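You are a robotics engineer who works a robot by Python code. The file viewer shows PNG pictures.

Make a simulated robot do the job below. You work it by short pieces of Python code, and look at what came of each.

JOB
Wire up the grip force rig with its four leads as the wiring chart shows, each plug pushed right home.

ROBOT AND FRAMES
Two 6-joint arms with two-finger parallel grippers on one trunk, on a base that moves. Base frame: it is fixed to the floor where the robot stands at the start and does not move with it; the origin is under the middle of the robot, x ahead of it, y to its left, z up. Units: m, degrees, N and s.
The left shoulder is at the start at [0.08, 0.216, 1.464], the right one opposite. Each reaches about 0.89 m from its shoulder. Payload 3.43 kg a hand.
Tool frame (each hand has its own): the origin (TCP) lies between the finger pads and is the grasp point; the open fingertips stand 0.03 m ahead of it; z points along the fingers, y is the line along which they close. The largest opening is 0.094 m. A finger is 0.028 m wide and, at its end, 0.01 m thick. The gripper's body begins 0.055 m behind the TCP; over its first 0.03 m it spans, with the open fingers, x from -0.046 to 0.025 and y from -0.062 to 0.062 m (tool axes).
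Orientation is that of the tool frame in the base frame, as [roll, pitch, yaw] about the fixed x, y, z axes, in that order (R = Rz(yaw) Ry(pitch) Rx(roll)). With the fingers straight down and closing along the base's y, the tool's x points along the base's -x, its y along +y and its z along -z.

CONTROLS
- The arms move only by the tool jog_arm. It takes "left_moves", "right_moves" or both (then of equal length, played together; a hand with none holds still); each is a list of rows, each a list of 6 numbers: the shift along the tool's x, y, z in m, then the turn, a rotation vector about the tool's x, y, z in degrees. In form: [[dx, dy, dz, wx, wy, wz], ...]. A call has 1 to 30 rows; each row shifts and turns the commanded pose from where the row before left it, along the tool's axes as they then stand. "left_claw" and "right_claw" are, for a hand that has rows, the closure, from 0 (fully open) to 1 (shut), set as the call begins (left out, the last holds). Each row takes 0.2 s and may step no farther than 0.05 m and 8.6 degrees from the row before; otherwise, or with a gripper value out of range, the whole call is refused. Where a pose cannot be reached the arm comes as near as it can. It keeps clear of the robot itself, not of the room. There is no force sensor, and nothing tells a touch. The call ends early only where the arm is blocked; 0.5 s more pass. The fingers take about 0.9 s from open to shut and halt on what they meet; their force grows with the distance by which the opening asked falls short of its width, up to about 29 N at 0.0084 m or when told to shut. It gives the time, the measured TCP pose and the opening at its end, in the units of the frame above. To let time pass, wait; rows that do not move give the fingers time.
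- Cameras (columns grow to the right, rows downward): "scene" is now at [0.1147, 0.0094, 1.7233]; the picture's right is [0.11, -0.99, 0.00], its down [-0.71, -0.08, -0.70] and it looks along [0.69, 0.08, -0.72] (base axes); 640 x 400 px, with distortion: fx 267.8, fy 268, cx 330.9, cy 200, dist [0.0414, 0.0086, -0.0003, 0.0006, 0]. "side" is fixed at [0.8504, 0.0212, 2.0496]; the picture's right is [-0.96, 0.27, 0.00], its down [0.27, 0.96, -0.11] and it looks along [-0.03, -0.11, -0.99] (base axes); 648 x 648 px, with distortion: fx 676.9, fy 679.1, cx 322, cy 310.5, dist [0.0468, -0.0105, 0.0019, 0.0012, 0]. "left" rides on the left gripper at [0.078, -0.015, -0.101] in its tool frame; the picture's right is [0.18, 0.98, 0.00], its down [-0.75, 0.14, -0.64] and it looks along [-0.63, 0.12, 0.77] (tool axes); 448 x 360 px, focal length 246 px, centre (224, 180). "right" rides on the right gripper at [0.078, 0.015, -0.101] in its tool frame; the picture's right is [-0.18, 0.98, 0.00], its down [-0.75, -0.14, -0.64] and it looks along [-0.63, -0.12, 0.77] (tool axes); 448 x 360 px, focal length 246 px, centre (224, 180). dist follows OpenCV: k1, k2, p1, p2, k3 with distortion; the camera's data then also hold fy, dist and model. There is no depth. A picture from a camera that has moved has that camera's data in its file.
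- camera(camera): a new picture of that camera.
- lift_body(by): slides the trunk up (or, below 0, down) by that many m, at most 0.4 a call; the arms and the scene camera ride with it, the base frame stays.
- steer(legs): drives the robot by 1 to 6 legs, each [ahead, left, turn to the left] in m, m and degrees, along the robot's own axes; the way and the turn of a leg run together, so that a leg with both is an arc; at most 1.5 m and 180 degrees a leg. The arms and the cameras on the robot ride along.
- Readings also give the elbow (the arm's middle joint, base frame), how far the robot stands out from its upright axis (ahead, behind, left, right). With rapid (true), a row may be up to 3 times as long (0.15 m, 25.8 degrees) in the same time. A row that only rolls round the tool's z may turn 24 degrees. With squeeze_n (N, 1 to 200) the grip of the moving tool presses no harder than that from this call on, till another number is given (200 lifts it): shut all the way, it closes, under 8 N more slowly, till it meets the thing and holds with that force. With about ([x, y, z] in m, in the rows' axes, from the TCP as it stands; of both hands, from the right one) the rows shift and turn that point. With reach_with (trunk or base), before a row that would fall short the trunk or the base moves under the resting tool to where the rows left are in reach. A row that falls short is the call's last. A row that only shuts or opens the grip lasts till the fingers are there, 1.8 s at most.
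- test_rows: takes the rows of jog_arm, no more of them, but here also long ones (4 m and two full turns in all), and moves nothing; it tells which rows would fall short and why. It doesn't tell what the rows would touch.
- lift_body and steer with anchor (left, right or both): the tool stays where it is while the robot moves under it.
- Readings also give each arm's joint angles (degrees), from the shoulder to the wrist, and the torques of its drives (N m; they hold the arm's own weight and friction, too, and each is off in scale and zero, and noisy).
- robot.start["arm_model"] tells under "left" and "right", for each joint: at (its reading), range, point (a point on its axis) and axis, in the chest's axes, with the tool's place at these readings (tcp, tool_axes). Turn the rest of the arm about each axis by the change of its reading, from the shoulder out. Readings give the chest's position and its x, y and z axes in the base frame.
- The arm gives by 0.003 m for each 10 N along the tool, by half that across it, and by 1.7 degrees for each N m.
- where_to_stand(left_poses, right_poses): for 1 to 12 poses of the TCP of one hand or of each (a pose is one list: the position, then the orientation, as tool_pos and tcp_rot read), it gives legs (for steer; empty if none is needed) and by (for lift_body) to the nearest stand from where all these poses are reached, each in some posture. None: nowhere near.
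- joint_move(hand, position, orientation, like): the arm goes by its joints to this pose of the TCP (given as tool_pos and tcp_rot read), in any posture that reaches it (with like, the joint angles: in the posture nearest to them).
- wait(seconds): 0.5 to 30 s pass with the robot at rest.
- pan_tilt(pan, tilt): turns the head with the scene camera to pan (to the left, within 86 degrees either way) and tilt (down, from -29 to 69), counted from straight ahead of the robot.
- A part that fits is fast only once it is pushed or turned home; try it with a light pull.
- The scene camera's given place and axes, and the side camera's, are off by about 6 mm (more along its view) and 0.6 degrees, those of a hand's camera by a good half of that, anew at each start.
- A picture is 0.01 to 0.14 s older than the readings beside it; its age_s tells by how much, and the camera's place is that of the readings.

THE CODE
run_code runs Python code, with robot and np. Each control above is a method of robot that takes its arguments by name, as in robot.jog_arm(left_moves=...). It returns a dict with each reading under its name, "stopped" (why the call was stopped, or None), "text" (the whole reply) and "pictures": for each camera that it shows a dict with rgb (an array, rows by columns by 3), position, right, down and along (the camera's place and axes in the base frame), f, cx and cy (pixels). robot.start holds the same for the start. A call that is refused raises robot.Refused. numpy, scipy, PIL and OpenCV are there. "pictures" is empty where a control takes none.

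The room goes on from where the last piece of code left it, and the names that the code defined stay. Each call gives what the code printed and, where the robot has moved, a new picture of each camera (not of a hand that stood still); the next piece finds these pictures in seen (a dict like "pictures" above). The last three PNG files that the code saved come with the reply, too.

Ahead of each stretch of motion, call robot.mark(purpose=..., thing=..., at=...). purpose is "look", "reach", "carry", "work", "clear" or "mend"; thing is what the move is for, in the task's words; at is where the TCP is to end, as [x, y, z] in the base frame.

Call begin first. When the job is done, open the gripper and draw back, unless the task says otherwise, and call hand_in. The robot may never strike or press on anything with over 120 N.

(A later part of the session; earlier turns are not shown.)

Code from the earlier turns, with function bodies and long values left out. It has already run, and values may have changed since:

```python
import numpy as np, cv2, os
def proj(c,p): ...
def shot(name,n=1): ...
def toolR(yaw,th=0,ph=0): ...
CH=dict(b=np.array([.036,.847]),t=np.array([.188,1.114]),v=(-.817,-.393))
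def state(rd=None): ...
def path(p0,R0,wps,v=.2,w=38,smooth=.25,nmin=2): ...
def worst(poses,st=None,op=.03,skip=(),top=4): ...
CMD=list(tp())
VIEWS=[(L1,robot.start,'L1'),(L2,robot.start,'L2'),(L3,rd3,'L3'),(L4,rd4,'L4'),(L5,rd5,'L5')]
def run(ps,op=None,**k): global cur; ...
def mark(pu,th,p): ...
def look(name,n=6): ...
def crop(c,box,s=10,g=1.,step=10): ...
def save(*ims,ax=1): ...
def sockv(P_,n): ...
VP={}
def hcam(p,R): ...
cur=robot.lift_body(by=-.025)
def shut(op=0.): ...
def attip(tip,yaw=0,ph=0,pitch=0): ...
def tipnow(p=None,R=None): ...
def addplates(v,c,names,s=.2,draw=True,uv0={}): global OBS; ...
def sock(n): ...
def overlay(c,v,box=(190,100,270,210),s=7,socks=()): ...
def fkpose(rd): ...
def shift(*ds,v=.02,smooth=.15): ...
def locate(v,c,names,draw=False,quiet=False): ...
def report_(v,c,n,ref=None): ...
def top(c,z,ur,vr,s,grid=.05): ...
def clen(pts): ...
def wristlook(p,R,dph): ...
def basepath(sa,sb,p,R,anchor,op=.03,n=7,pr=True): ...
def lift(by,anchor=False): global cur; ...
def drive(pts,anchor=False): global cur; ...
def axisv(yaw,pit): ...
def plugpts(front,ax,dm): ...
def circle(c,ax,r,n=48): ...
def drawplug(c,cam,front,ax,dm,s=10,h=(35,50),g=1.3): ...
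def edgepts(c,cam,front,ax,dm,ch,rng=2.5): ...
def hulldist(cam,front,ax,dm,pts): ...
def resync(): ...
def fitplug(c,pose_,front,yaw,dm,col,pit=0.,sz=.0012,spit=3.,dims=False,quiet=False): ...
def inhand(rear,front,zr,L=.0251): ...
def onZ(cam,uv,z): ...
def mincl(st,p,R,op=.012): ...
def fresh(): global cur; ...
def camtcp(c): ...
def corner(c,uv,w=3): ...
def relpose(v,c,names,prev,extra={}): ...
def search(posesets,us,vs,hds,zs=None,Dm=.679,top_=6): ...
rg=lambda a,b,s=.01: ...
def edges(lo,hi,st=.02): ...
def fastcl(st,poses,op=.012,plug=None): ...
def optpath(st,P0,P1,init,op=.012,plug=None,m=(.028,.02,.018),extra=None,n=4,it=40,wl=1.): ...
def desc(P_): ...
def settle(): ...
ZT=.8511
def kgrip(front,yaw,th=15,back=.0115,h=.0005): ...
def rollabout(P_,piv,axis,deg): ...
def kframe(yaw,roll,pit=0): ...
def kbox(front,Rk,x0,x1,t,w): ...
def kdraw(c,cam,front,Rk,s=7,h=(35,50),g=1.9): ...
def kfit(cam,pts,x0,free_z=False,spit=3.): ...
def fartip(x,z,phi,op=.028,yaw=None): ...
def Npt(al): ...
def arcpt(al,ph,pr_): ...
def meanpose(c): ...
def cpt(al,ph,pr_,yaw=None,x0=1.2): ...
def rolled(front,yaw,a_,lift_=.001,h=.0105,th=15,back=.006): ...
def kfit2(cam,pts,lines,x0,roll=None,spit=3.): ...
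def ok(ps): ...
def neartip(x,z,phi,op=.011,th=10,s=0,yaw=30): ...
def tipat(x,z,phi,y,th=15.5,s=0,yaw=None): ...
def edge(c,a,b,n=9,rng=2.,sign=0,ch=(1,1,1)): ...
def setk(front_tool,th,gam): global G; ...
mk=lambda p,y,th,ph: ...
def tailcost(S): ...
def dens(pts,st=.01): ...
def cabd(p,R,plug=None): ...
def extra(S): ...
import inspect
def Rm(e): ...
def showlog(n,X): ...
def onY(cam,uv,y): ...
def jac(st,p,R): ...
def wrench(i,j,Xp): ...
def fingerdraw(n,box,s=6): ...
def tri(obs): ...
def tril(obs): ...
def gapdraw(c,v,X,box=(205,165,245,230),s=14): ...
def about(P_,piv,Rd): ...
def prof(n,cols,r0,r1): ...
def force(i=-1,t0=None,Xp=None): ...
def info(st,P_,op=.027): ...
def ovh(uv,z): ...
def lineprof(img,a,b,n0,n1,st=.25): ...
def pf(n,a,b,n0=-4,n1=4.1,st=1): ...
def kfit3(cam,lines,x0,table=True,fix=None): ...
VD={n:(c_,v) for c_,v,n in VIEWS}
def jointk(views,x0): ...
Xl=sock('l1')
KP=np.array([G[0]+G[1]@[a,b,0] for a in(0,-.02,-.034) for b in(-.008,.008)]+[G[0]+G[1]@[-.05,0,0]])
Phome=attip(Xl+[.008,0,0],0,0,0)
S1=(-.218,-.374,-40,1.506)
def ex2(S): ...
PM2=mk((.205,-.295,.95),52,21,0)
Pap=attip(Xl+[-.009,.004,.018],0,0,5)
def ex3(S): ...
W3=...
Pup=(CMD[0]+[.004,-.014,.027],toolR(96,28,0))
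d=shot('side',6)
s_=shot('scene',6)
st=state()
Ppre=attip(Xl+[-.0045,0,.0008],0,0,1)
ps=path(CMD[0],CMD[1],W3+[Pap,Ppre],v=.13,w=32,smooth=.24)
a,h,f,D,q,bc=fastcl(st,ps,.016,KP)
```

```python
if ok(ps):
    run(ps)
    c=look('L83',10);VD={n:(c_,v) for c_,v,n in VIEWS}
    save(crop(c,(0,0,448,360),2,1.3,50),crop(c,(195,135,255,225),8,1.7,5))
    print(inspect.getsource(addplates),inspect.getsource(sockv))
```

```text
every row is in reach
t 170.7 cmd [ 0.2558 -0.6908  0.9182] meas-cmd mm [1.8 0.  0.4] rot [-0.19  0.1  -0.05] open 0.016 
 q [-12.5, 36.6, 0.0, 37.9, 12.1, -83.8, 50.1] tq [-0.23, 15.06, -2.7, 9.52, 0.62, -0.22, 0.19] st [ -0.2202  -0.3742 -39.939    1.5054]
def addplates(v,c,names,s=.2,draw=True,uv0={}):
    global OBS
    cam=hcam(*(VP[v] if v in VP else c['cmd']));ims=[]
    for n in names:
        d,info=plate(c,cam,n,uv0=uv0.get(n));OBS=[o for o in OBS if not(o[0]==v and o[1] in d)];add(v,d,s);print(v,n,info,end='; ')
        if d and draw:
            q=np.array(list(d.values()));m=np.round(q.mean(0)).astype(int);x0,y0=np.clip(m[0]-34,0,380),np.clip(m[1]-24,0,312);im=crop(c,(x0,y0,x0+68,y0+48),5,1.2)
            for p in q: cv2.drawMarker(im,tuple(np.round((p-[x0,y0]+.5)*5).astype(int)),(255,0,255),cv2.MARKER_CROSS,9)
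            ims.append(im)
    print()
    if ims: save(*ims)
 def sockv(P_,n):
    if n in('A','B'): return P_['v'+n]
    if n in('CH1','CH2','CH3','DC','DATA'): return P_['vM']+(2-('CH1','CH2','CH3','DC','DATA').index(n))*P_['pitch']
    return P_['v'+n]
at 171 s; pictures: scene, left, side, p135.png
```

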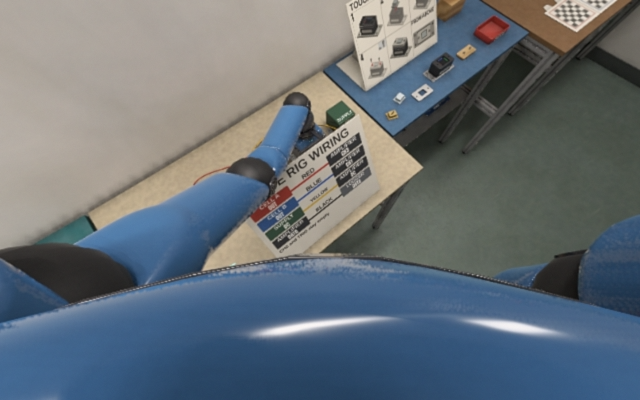

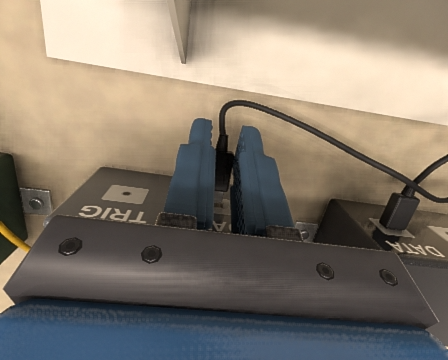

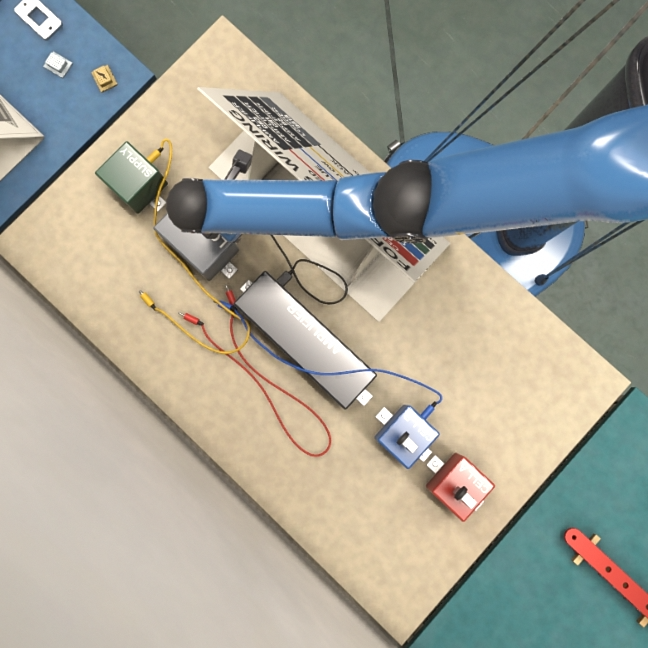

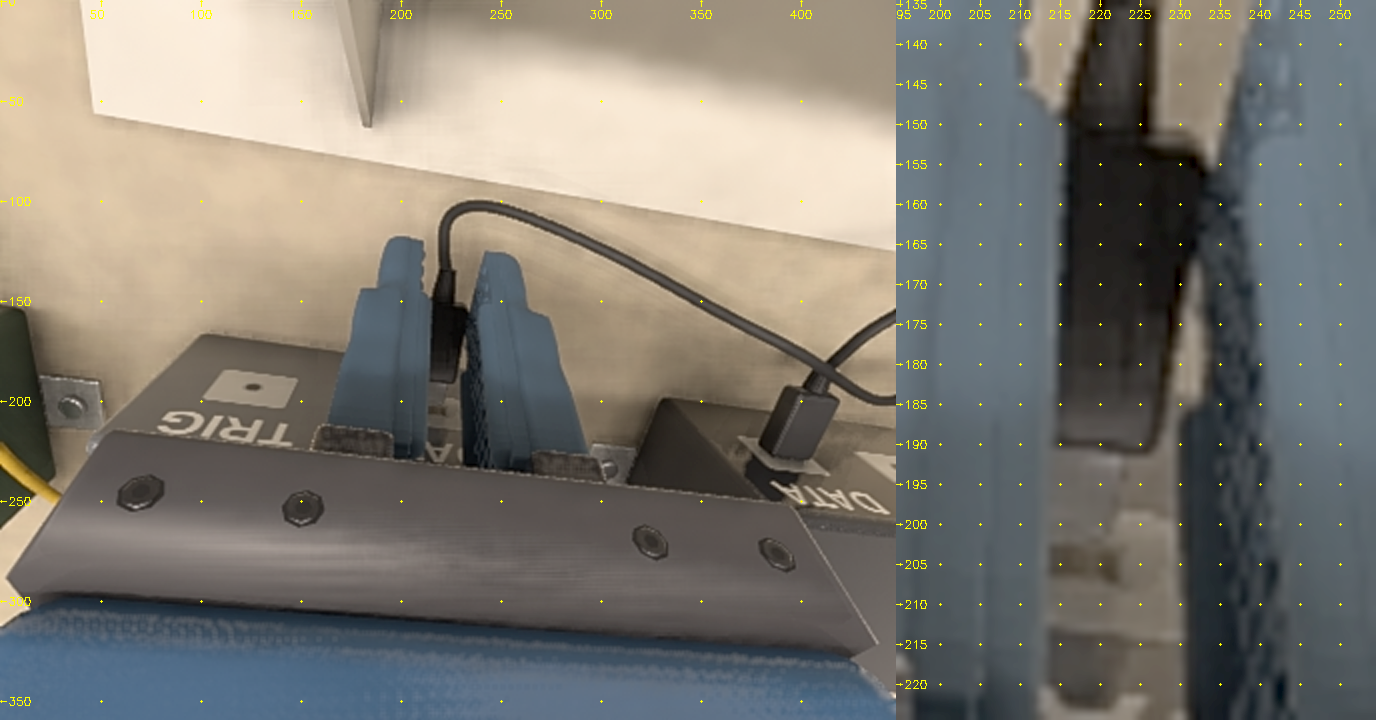

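```python
relpose('L83',c,['l2'],'prev',{});report_('L83',c,'l1')
def sockdraw(c,v,n,box,s=12,g=1.7,hole=(.0063,.0026),tip=True):
    cam=hcam(*VP[v]);im=crop(c,box,s,g,5);Xs=sock(n)
    def pl(Q,col): cv2.polylines(im,[np.round((proj(cam,np.array(Q))-box[:2]+.5)*s).astype(np.int32)],True,col,1)
    rect_=lambda a,b:[np.array([0,x*a,y*b]) for x,y in((1,1),(1,-1),(-1,-1),(-1,1))]
    pl([Xs+r for r in rect_(.01215,.0102)],(0,255,255));pl([Xs+r for r in rect_(*hole)],(255,0,0))
    if tip:
        p_,R_=VP[v];pl([p_+R_@(G[0]+G[1]@r) for r in rect_(.006,.00225)],(0,255,0))
    return im
save(sockdraw(c,'L83','l1',(200,180,240,225)),crop(c,(200,180,240,225),12,1.7,5),sockdraw(c,'L83','l2',(95,175,155,220),12,1.3,tip=False))
print(((meanpose(c)[0]-VP['L83'][0])*1000).round(1))
n='L83';pf(n,(215,213),(226,214));pf(n,(222,202),(222,206));pf(n,(215,203),(220,203),-4,7.1);pf(n,(222,193),(221,199))
```

```text
L83 l2 [24, 24, 24, 24]; 
L83 d mm [-0.93 -0.81 -0.24] deg [ 0.07  0.01 -0.02] rms px 0.06
tip-socket mm [-3.98 -0.6   0.59]  cmd tip-socket [-4.5  0.   0.8]
[0.9 0.8 0.2]
L83 (215, 213) (226, 214) [59. 58. 58. 62. 53. 34. 37. 38. 38.]
L83 (222, 202) (222, 206) [66. 65. 65. 57. 44. 37. 38. 42. 40.]
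L83 (215, 203) (220, 203) [57. 54. 56. 52. 40. 35. 33. 32. 48. 57. 54. 55.]
L83 (222, 193) (221, 199) [62. 63. 63. 52. 56. 57. 57. 56. 56.]
at 171 s; pictures: p136.png
```

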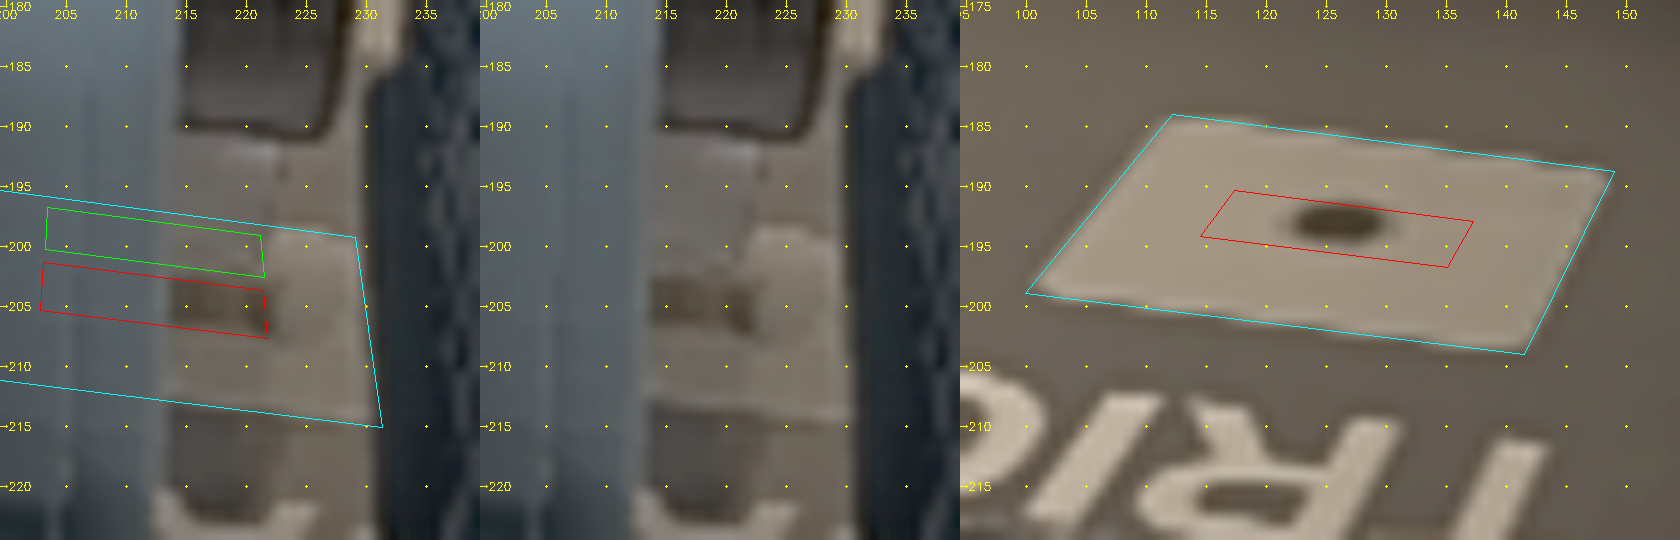

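```python
T0=np.array(cur['left_joint torques']);tip0=tipnow()+[0,.0007,-.0005]
def pushwps(tip0,d0,depth,Fs,Fe,cx=.583,cy=-.187,yaw=0,ph=0,pit=0):
    "tip0: command of the aligned tip, d0 before the face; sliding force Fs, end force Fe"
    at=lambda d,F:attip(tip0+np.array([d+cx*F/1e3,cy*F/1e3,0]),yaw,ph,pit-.06*F)
    return [at(d0,0),at(d0+.002,Fs),at(d0+depth,Fs),at(d0+depth,Fe)],at
wps,at=pushwps(tip0,.004,.008,8,19)
ps=path(CMD[0],CMD[1],wps,v=.014,w=5,smooth=.12);worst(ps,op=.016)
mark('work','black plug into LOGGER DATA',wps[2][0])
def kgap(n,Xs,r0=186):
    print(r0,prof(n,(218,223),r0,r0+20).round(0),147,prof(n,(229,231),147,159).round(0))
    cam=hcam(*VP[n]);print([(proj(cam,Xs+[-g_,.004,.0039]).round(1),proj(cam,Xs+[-g_-.0248,.006,-.0039]).round(1)) for g_ in(0,.002)],proj(cam,Xs+[0,.004,.0102]).round(1))
if ok(ps):
    run(ps);force(-1,T0,Xl+[-.01,0,0])
    c=look('L84',10);VD={n:(c_,v) for c_,v,n in VIEWS};relpose('L84',c,['l2'],'prev',{});report_('L84',c,'l1');kgap('L84',Xl)
    save(crop(VD['L77'][0],(200,125,250,225),8,2.2,5),*gapdraw(c,'L84',Xl,(200,125,250,225),8))
```

```text
n 10 Dmax 0.677 qmin [-13.  37.  29.  10. -84.  49.] qmax [-12.  41.  38.  12. -79.  50.]
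   [('finger', 'box', -0.0021, 9), ('cam', 'gusset', 0.0133, 0), ('fore', 'chart', 0.0177, 1), ('cam', 'chart', 0.0295, 0)]
every row is in reach
t 173.1 cmd [ 0.2779 -0.6937  0.9165] meas-cmd mm [-10.6   3.    0.2] rot [0.68 1.84 0.13] open 0.016 
 q [-11.7, 42.0, 0.0, 27.0, 11.4, -79.2, 48.7] tq [7.37, 23.24, -2.18, 16.56, -2.37, 3.2, -0.07] st [ -0.2252  -0.3718 -39.9503   1.5066]
force N [19.9 -2.7  0.5] res [-0.21 -1.02  1.35 -0.13 -0.03 -0.18]
L84 l2 [24, 24, 24, 24]; 
L84 d mm [-1.04 -0.67  1.13] deg [ 0.05 -0.   -0.  ] rms px 0.09
tip-socket mm [ 7.66 -0.32 -0.57]  cmd tip-socket [18.6 -2.9  0.3]
186 [25. 34. 36. 39. 20. 34. 24. 33. 32. 33. 34. 39. 38. 16. 15. 15. 15. 16. 15. 14.] 147 [83. 84. 84. 80. 47. 44. 12.  2.  4.  3.  3.  4.]
[(array([221.2, 193.6]), array([230.6, 153.2])), (array([221.7, 190.9]), array([231.2, 150.2]))] [221.8 198.6]
at 173 s; pictures: scene, right, left, side, p137.png
```

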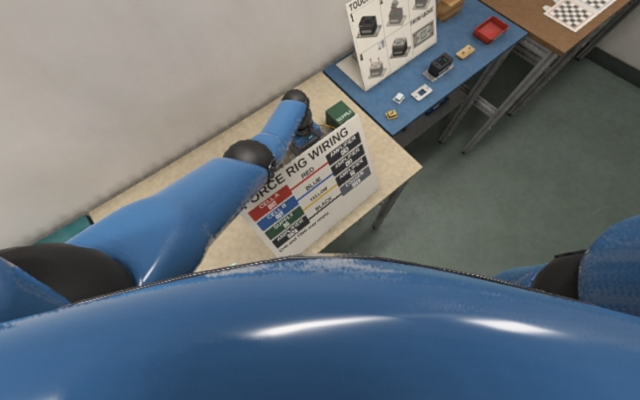

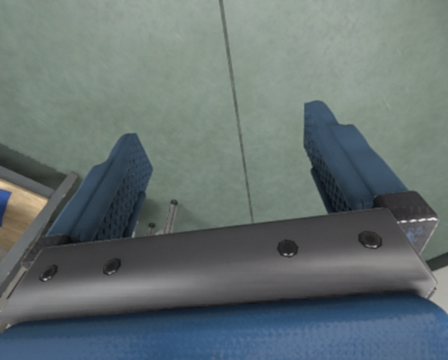

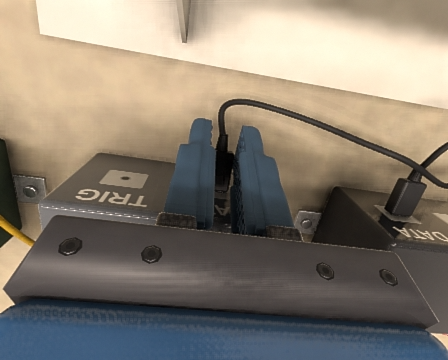

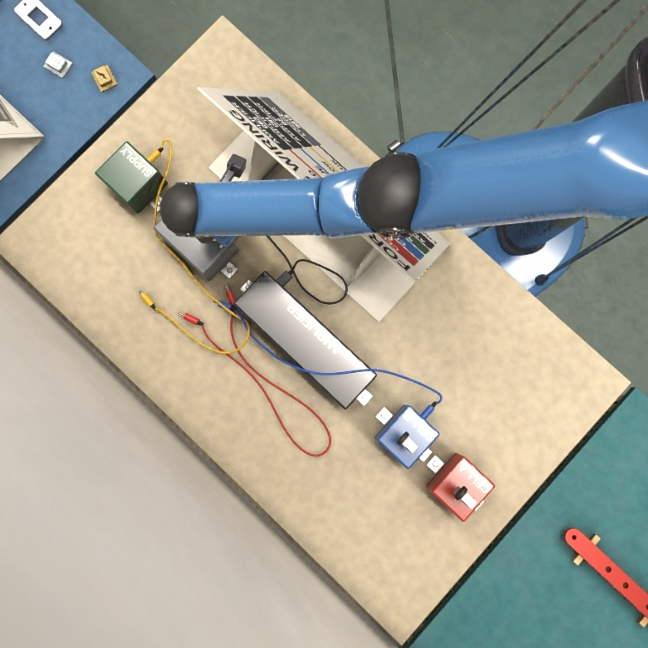

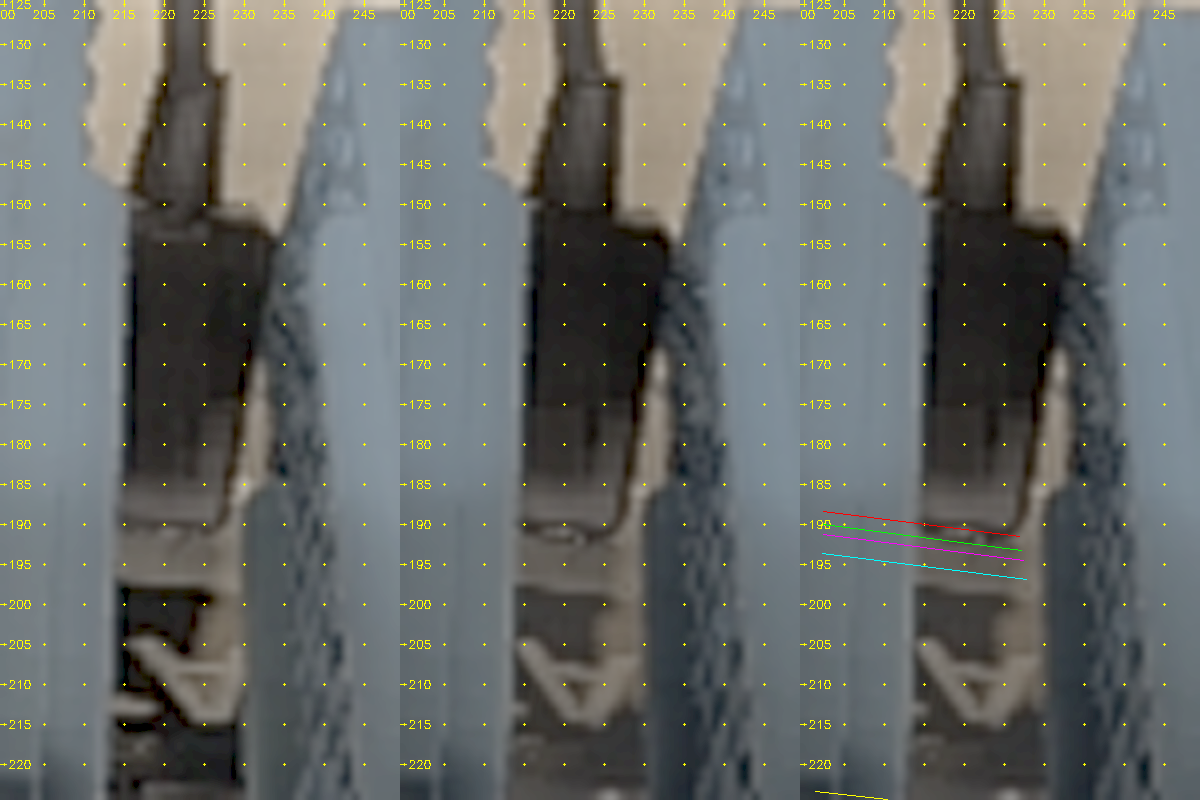

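```python
Pp_=attip(tip0+[.012+.0168,-.0038,0],0,0,-2.4)
ps=path(CMD[0],CMD[1],[Pp_],v=.012,w=4,smooth=.12);worst(ps,op=.016)
if ok(ps):
    run(ps);force(-1,T0,Xl+[-.01,0,0])
    c=look('L85',10);VD={n:(c_,v) for c_,v,n in VIEWS};relpose('L85',c,['l2'],'prev',{});report_('L85',c,'l1');kgap('L85',Xl)
    save(crop(VD['L84'][0],(200,125,250,225),8,2.2,5),*gapdraw(c,'L85',Xl,(200,125,250,225),8))
```

```text
n 4 Dmax 0.682 qmin [-11.  45.  22.   9. -75.  48.] qmax [-11.  45.  22.  10. -74.  48.]
   [('finger', 'box', -0.0072, 3), ('cam', 'gusset', 0.0296, 0), ('finger', 'table', 0.0325, 3), ('block', 'box', 0.0364, 0)]
every row is in reach
t 174.1 cmd [ 0.2831 -0.6939  0.9158] meas-cmd mm [-12.2   3.7  -0.2] rot [ 0.87  2.6  -0.  ] open 0.016 
 q [-11.6, 42.9, 0.0, 25.1, 10.9, -78.0, 48.3] tq [10.52, 24.26, -2.89, 18.44, -3.36, 3.92, 0.04] st [ -0.2277  -0.3726 -39.956    1.5059]
force N [25.9 -1.5  0.4] res [ 0.01 -1.77  2.04  0.   -0.04 -0.07]
L85 l2 [24, 0, 24, 24]; 
L85 d mm [-1.62 -1.21  0.04] deg [ 0.03  0.07 -0.04] rms px 0.09
tip-socket mm [10.76 -0.49 -2.55]  cmd tip-socket [24.3 -3.1  0.3]
186 [11. 10. 21. 15. 29. 30. 30. 32. 33. 36. 14. 12. 12. 12. 12. 12. 11. 15. 21. 39.] 147 [87. 62. 22.  4.  4.  4.  4.  4.  4.  3.  3.  3.]
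[(array([222.5, 191. ]), array([232. , 149.6])), (array([223. , 188.1]), array([232.6, 146.5]))] [223.1 196. ]
at 174 s; pictures: scene, side, p138.png
```

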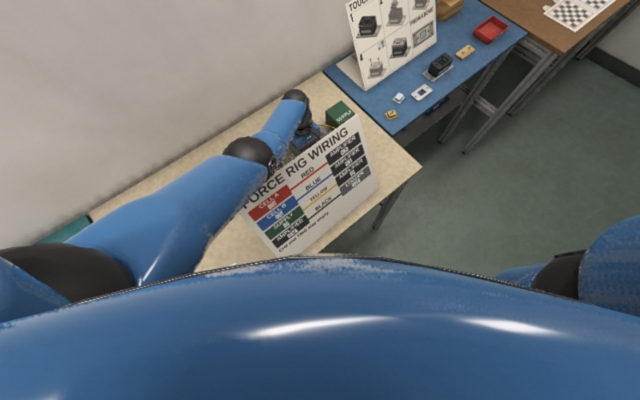

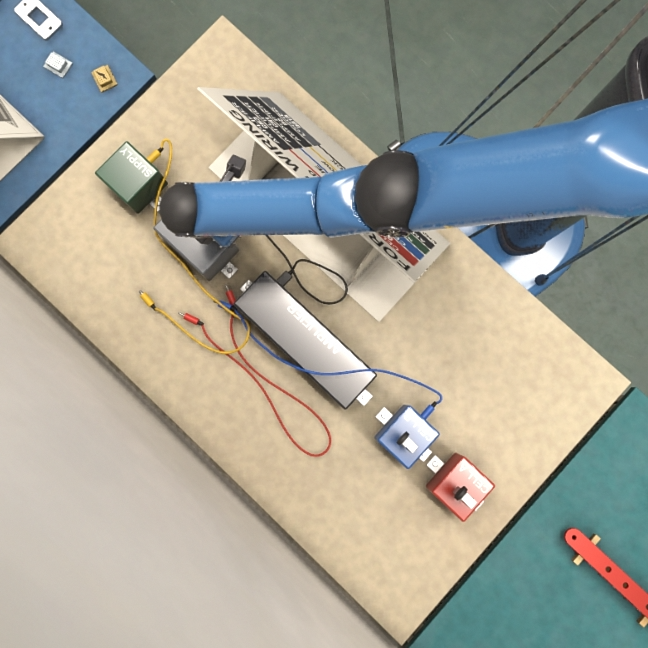

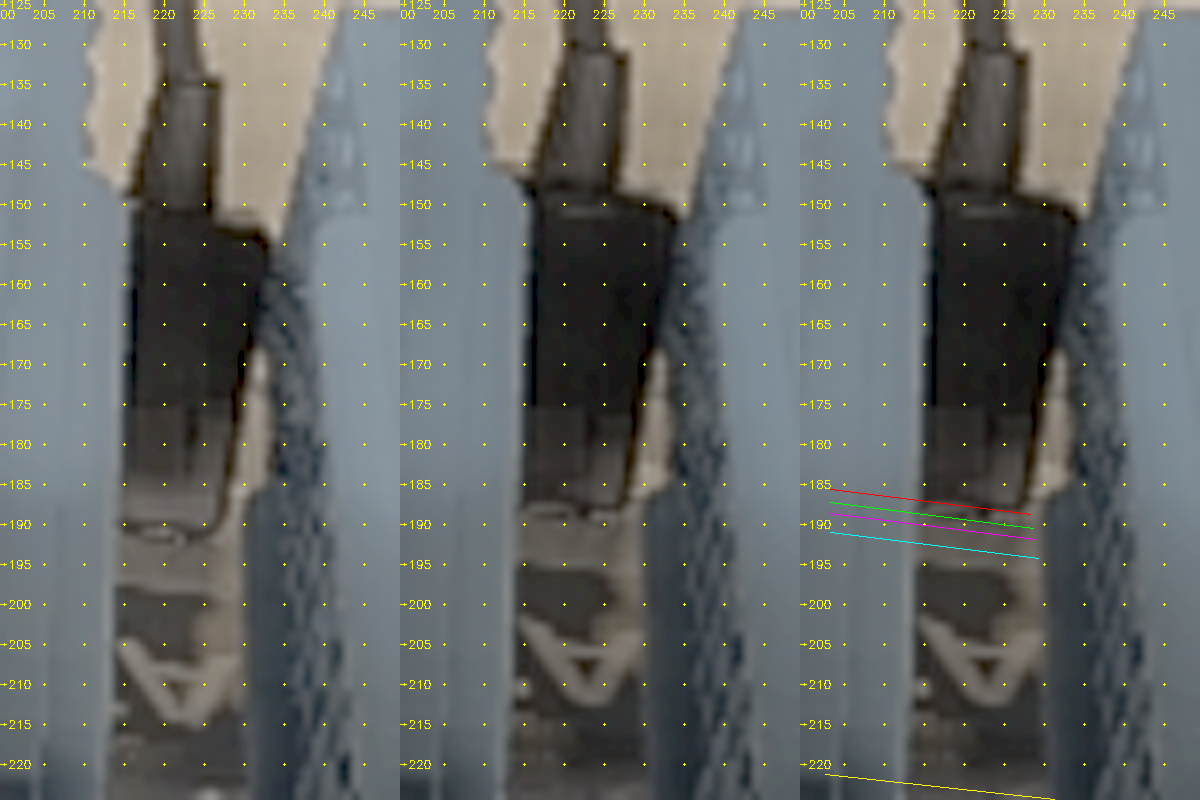

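```python
Pl_=attip(tip0+[.0112,.0006,-.001],0,0,0)
ps=path(CMD[0],CMD[1],[Pl_],v=.03,w=6,smooth=.12);worst(ps,op=.016)
if ok(ps):
    run(ps);force(-1,T0,Xl+[-.01,0,0])
    c=look('L86',10);VD={n:(c_,v) for c_,v,n in VIEWS};relpose('L86',c,['l2'],'prev',{});report_('L86',c,'l1');kgap('L86',Xl)
    save(crop(VD['L85'][0],(200,125,250,225),8,2.2,5),*gapdraw(c,'L86',Xl,(200,125,250,225),8))
```

```text
n 4 Dmax 0.681 qmin [-11.  41.  23.  10. -80.  48.] qmax [-11.  44.  30.  11. -75.  49.]
   [('finger', 'box', -0.0043, 0), ('cam', 'gusset', 0.0206, 3), ('fore', 'chart', 0.0298, 3), ('finger', 'table', 0.0325, 0)]
every row is in reach
t 175.2 cmd [ 0.2666 -0.6895  0.9161] meas-cmd mm [ 3.5 -1.1  0.1] rot [-0.29  0.1  -0.03] open 0.016 
 q [-11.7, 38.1, 0.0, 35.0, 11.3, -81.9, 49.2] tq [-2.76, 15.25, -2.25, 9.49, 1.06, -0.67, 0.16] st [ -0.2184  -0.374  -39.9098   1.5049]
force N [-3.8 -0.9  1.6] res [-0.63  0.34  0.1  -0.37 -0.01 -0.01]
L86 l2 [24, 24, 24, 24]; 
L86 d mm [ 0.39 -0.71  0.19] deg [ 0.07 -0.01  0.02] rms px 0.08
tip-socket mm [ 9.93  0.24 -0.41]  cmd tip-socket [ 6.7  1.3 -0.7]
186 [12. 11. 28. 15. 29. 29. 30. 32. 34. 31. 14. 12. 12. 12. 12. 12. 12. 10. 17. 46.] 147 [71. 53. 18.  5.  5.  4.  4.  4.  4.  4.  3.  2.]
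[(array([220.8, 190.4]), array([230.4, 149.7])), (array([221.3, 187.6]), array([231. , 146.7]))] [221.1 195.4]
at 175 s; pictures: scene, right, side, p139.png
```

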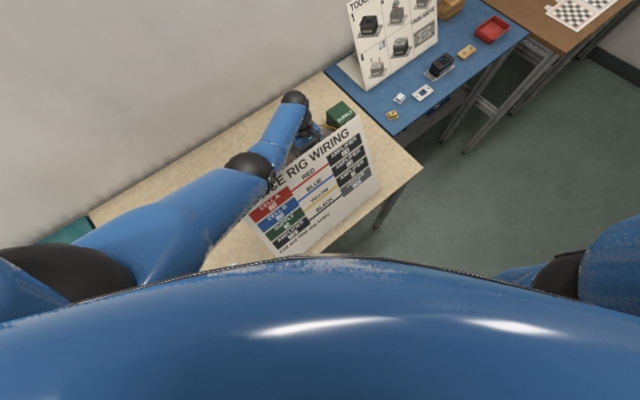

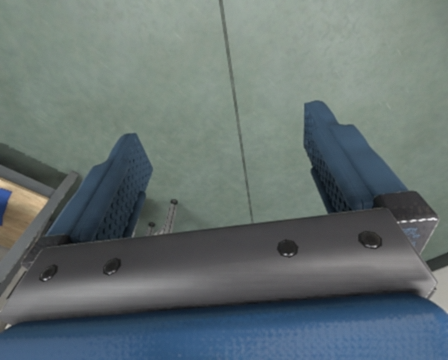

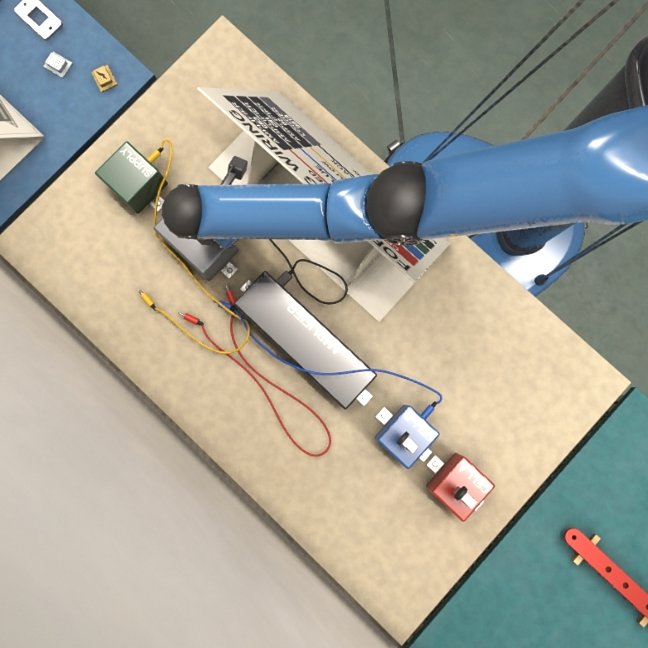

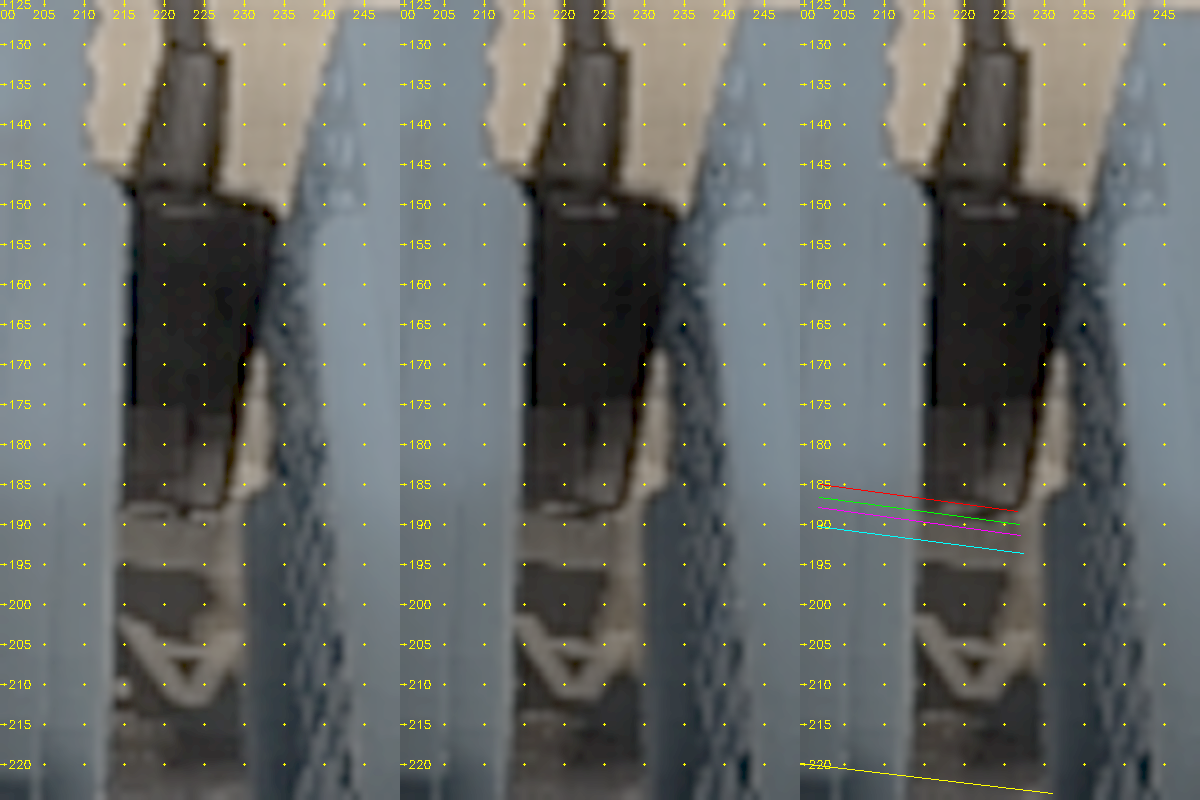

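```python
mark('clear','black plug in LOGGER DATA',CMD[0])
shut(.028)
c=look('L87',16);VD={n:(c_,v) for c_,v,n in VIEWS};relpose('L87',c,['l2'],'prev',{});kgap('L87',Xl)
save(crop(VD['L78'][0],(195,135,245,215),10,2.0,5),*gapdraw(c,'L87',Xl,(195,135,245,215),10))
save(crop(c,(360,160,448,240),9,1.6,10),crop(VD['L83'][0],(360,170,448,250),9,1.6,10))
```

```text
t 175.9 cmd [ 0.2666 -0.6895  0.9161] meas-cmd mm [-0.3 -1.6  2.2] rot [-0.1   0.1  -0.08] open 0.0278 
 q [-11.9, 38.4, 0.0, 34.7, 11.3, -82.0, 49.4] tq [-1.06, 15.21, -2.69, 9.16, 0.48, -0.12, 0.13] st [ -0.2215  -0.374  -39.956    1.5066]
L87 l2 [24, 24, 24, 24]; 
L87 d mm [-0.75 -0.27 -0.29] deg [0.09 0.01 0.  ] rms px 0.08
186 [18. 23. 24. 27. 29. 15. 22. 15. 28. 29. 33. 38. 45. 45. 22. 21. 22. 23. 24. 23.] 147 [84. 82. 80. 82. 82. 56. 56. 29. 16. 14. 15. 14.]
[(array([220.8, 194.4]), array([230.2, 154.4])), (array([221.3, 191.7]), array([230.8, 151.4]))] [221.2 199.4]
at 176 s; pictures: scene, left, side, p140.png, p141.png
```

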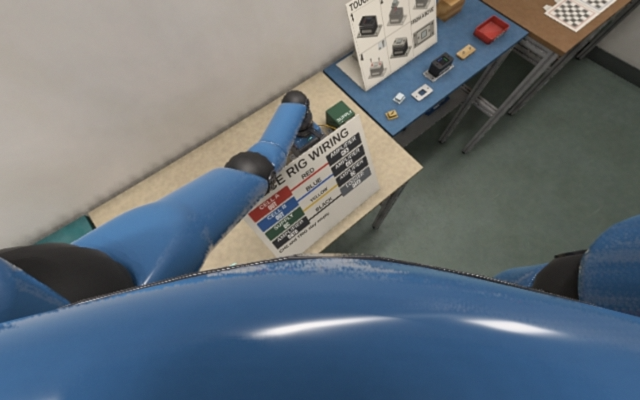

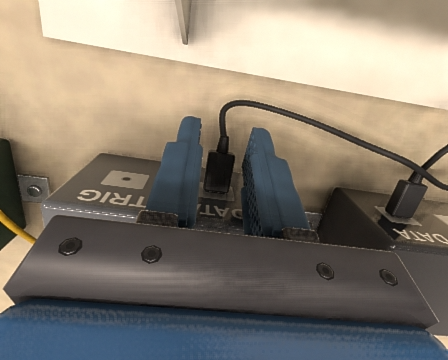

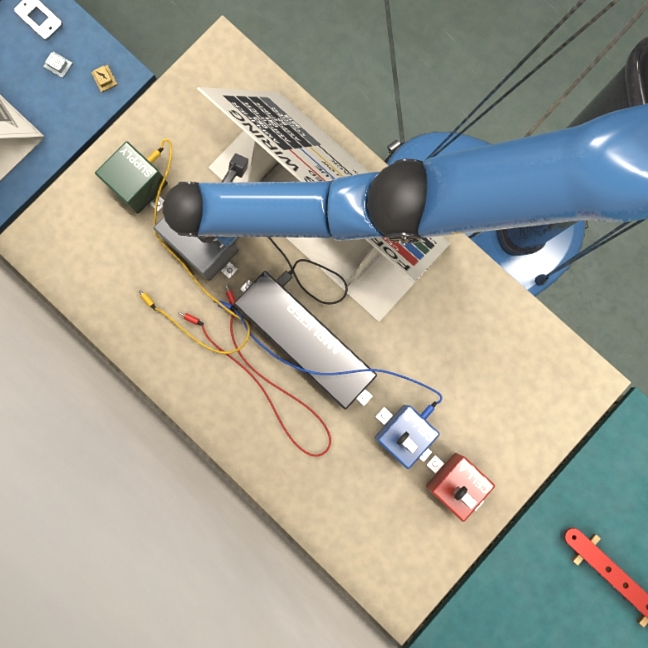

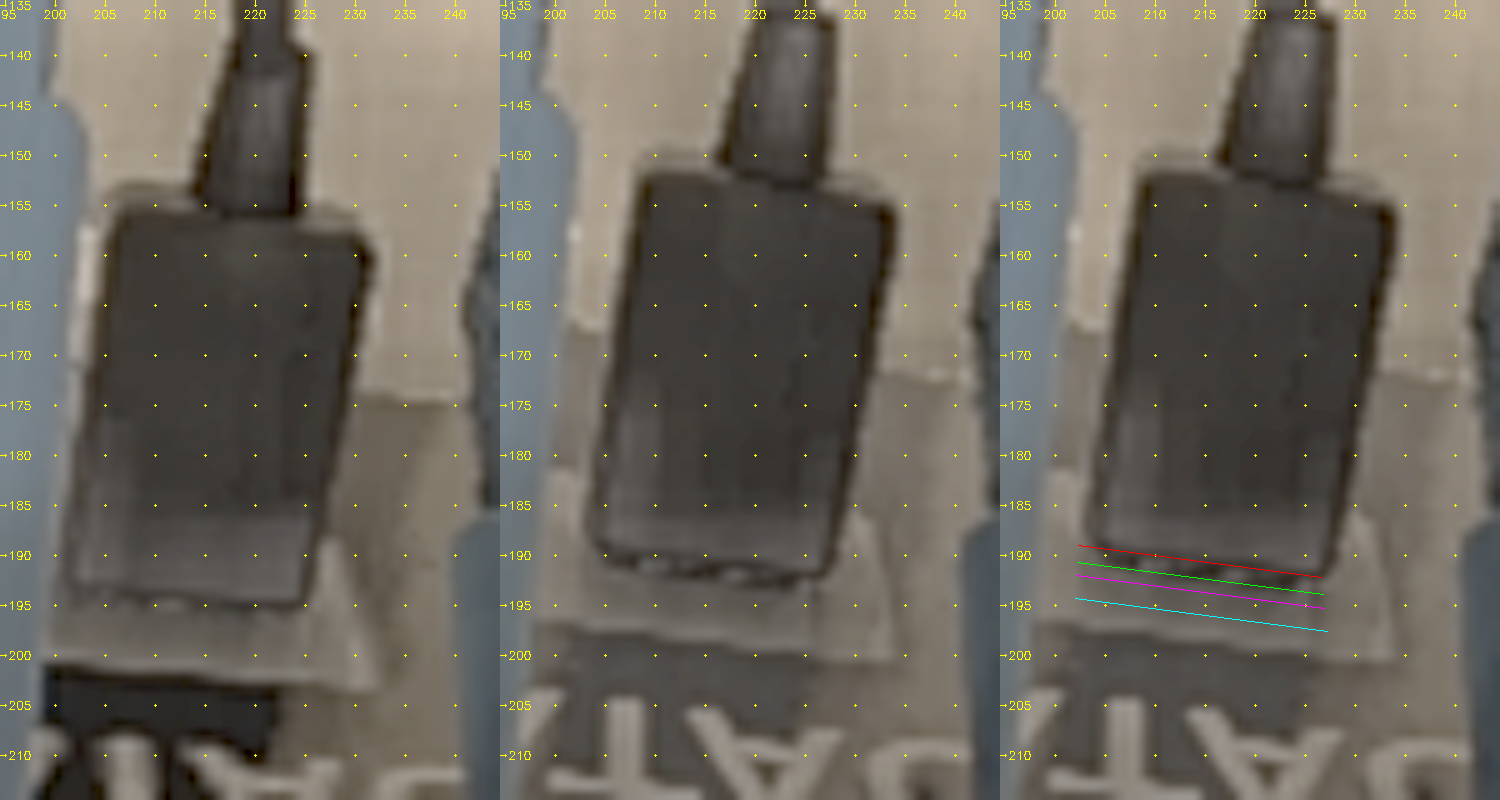

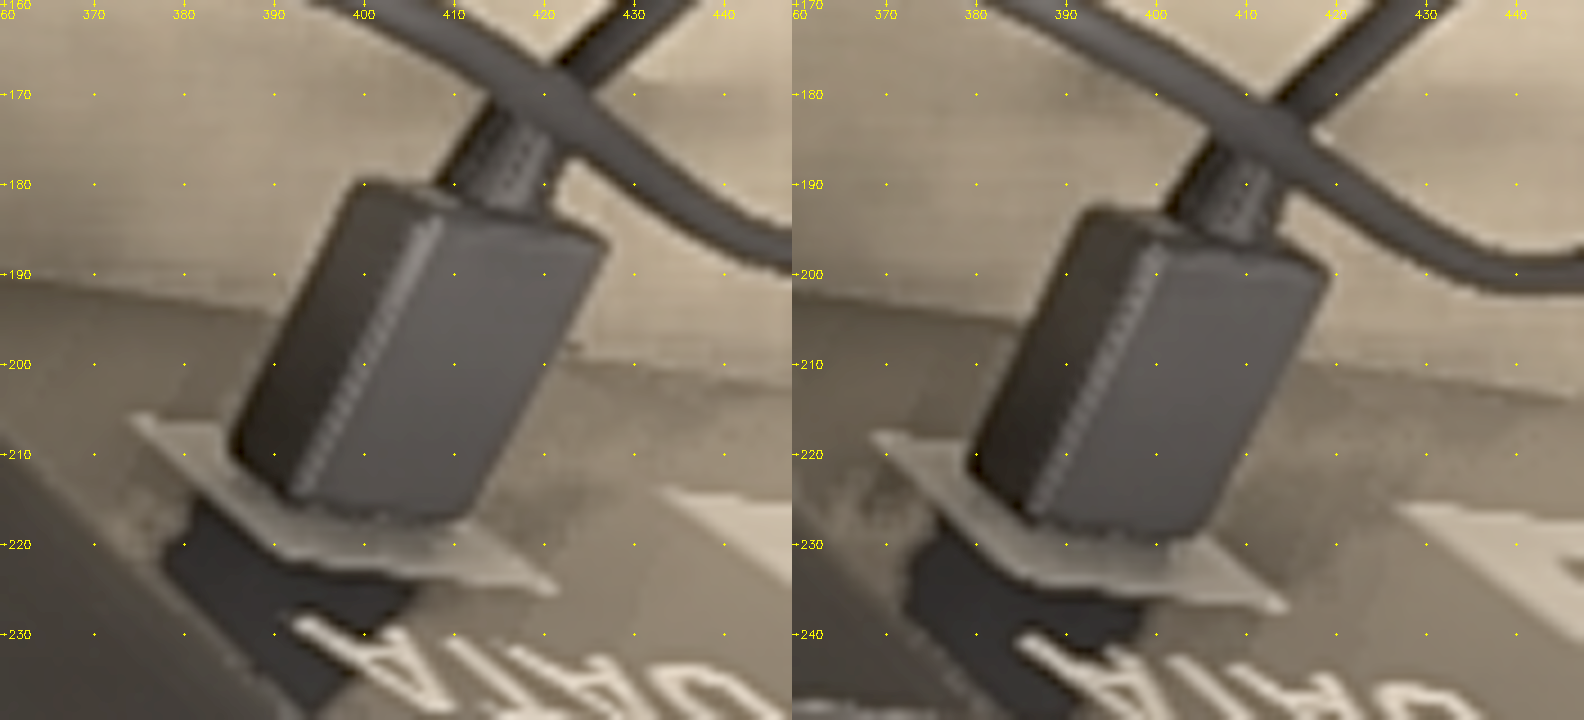

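```python
d=shot('side',16);D20=d
save(crop(d,(205,280,270,365),13,1.3,10),crop(d,(130,275,215,345),11,1.2,10))
save(crop(d,(265,245,365,320),10,1.3,10),crop(d,(120,125,220,290),5,1.2,20))
```

```text
at 176 s; pictures: p142.png, p143.png
```

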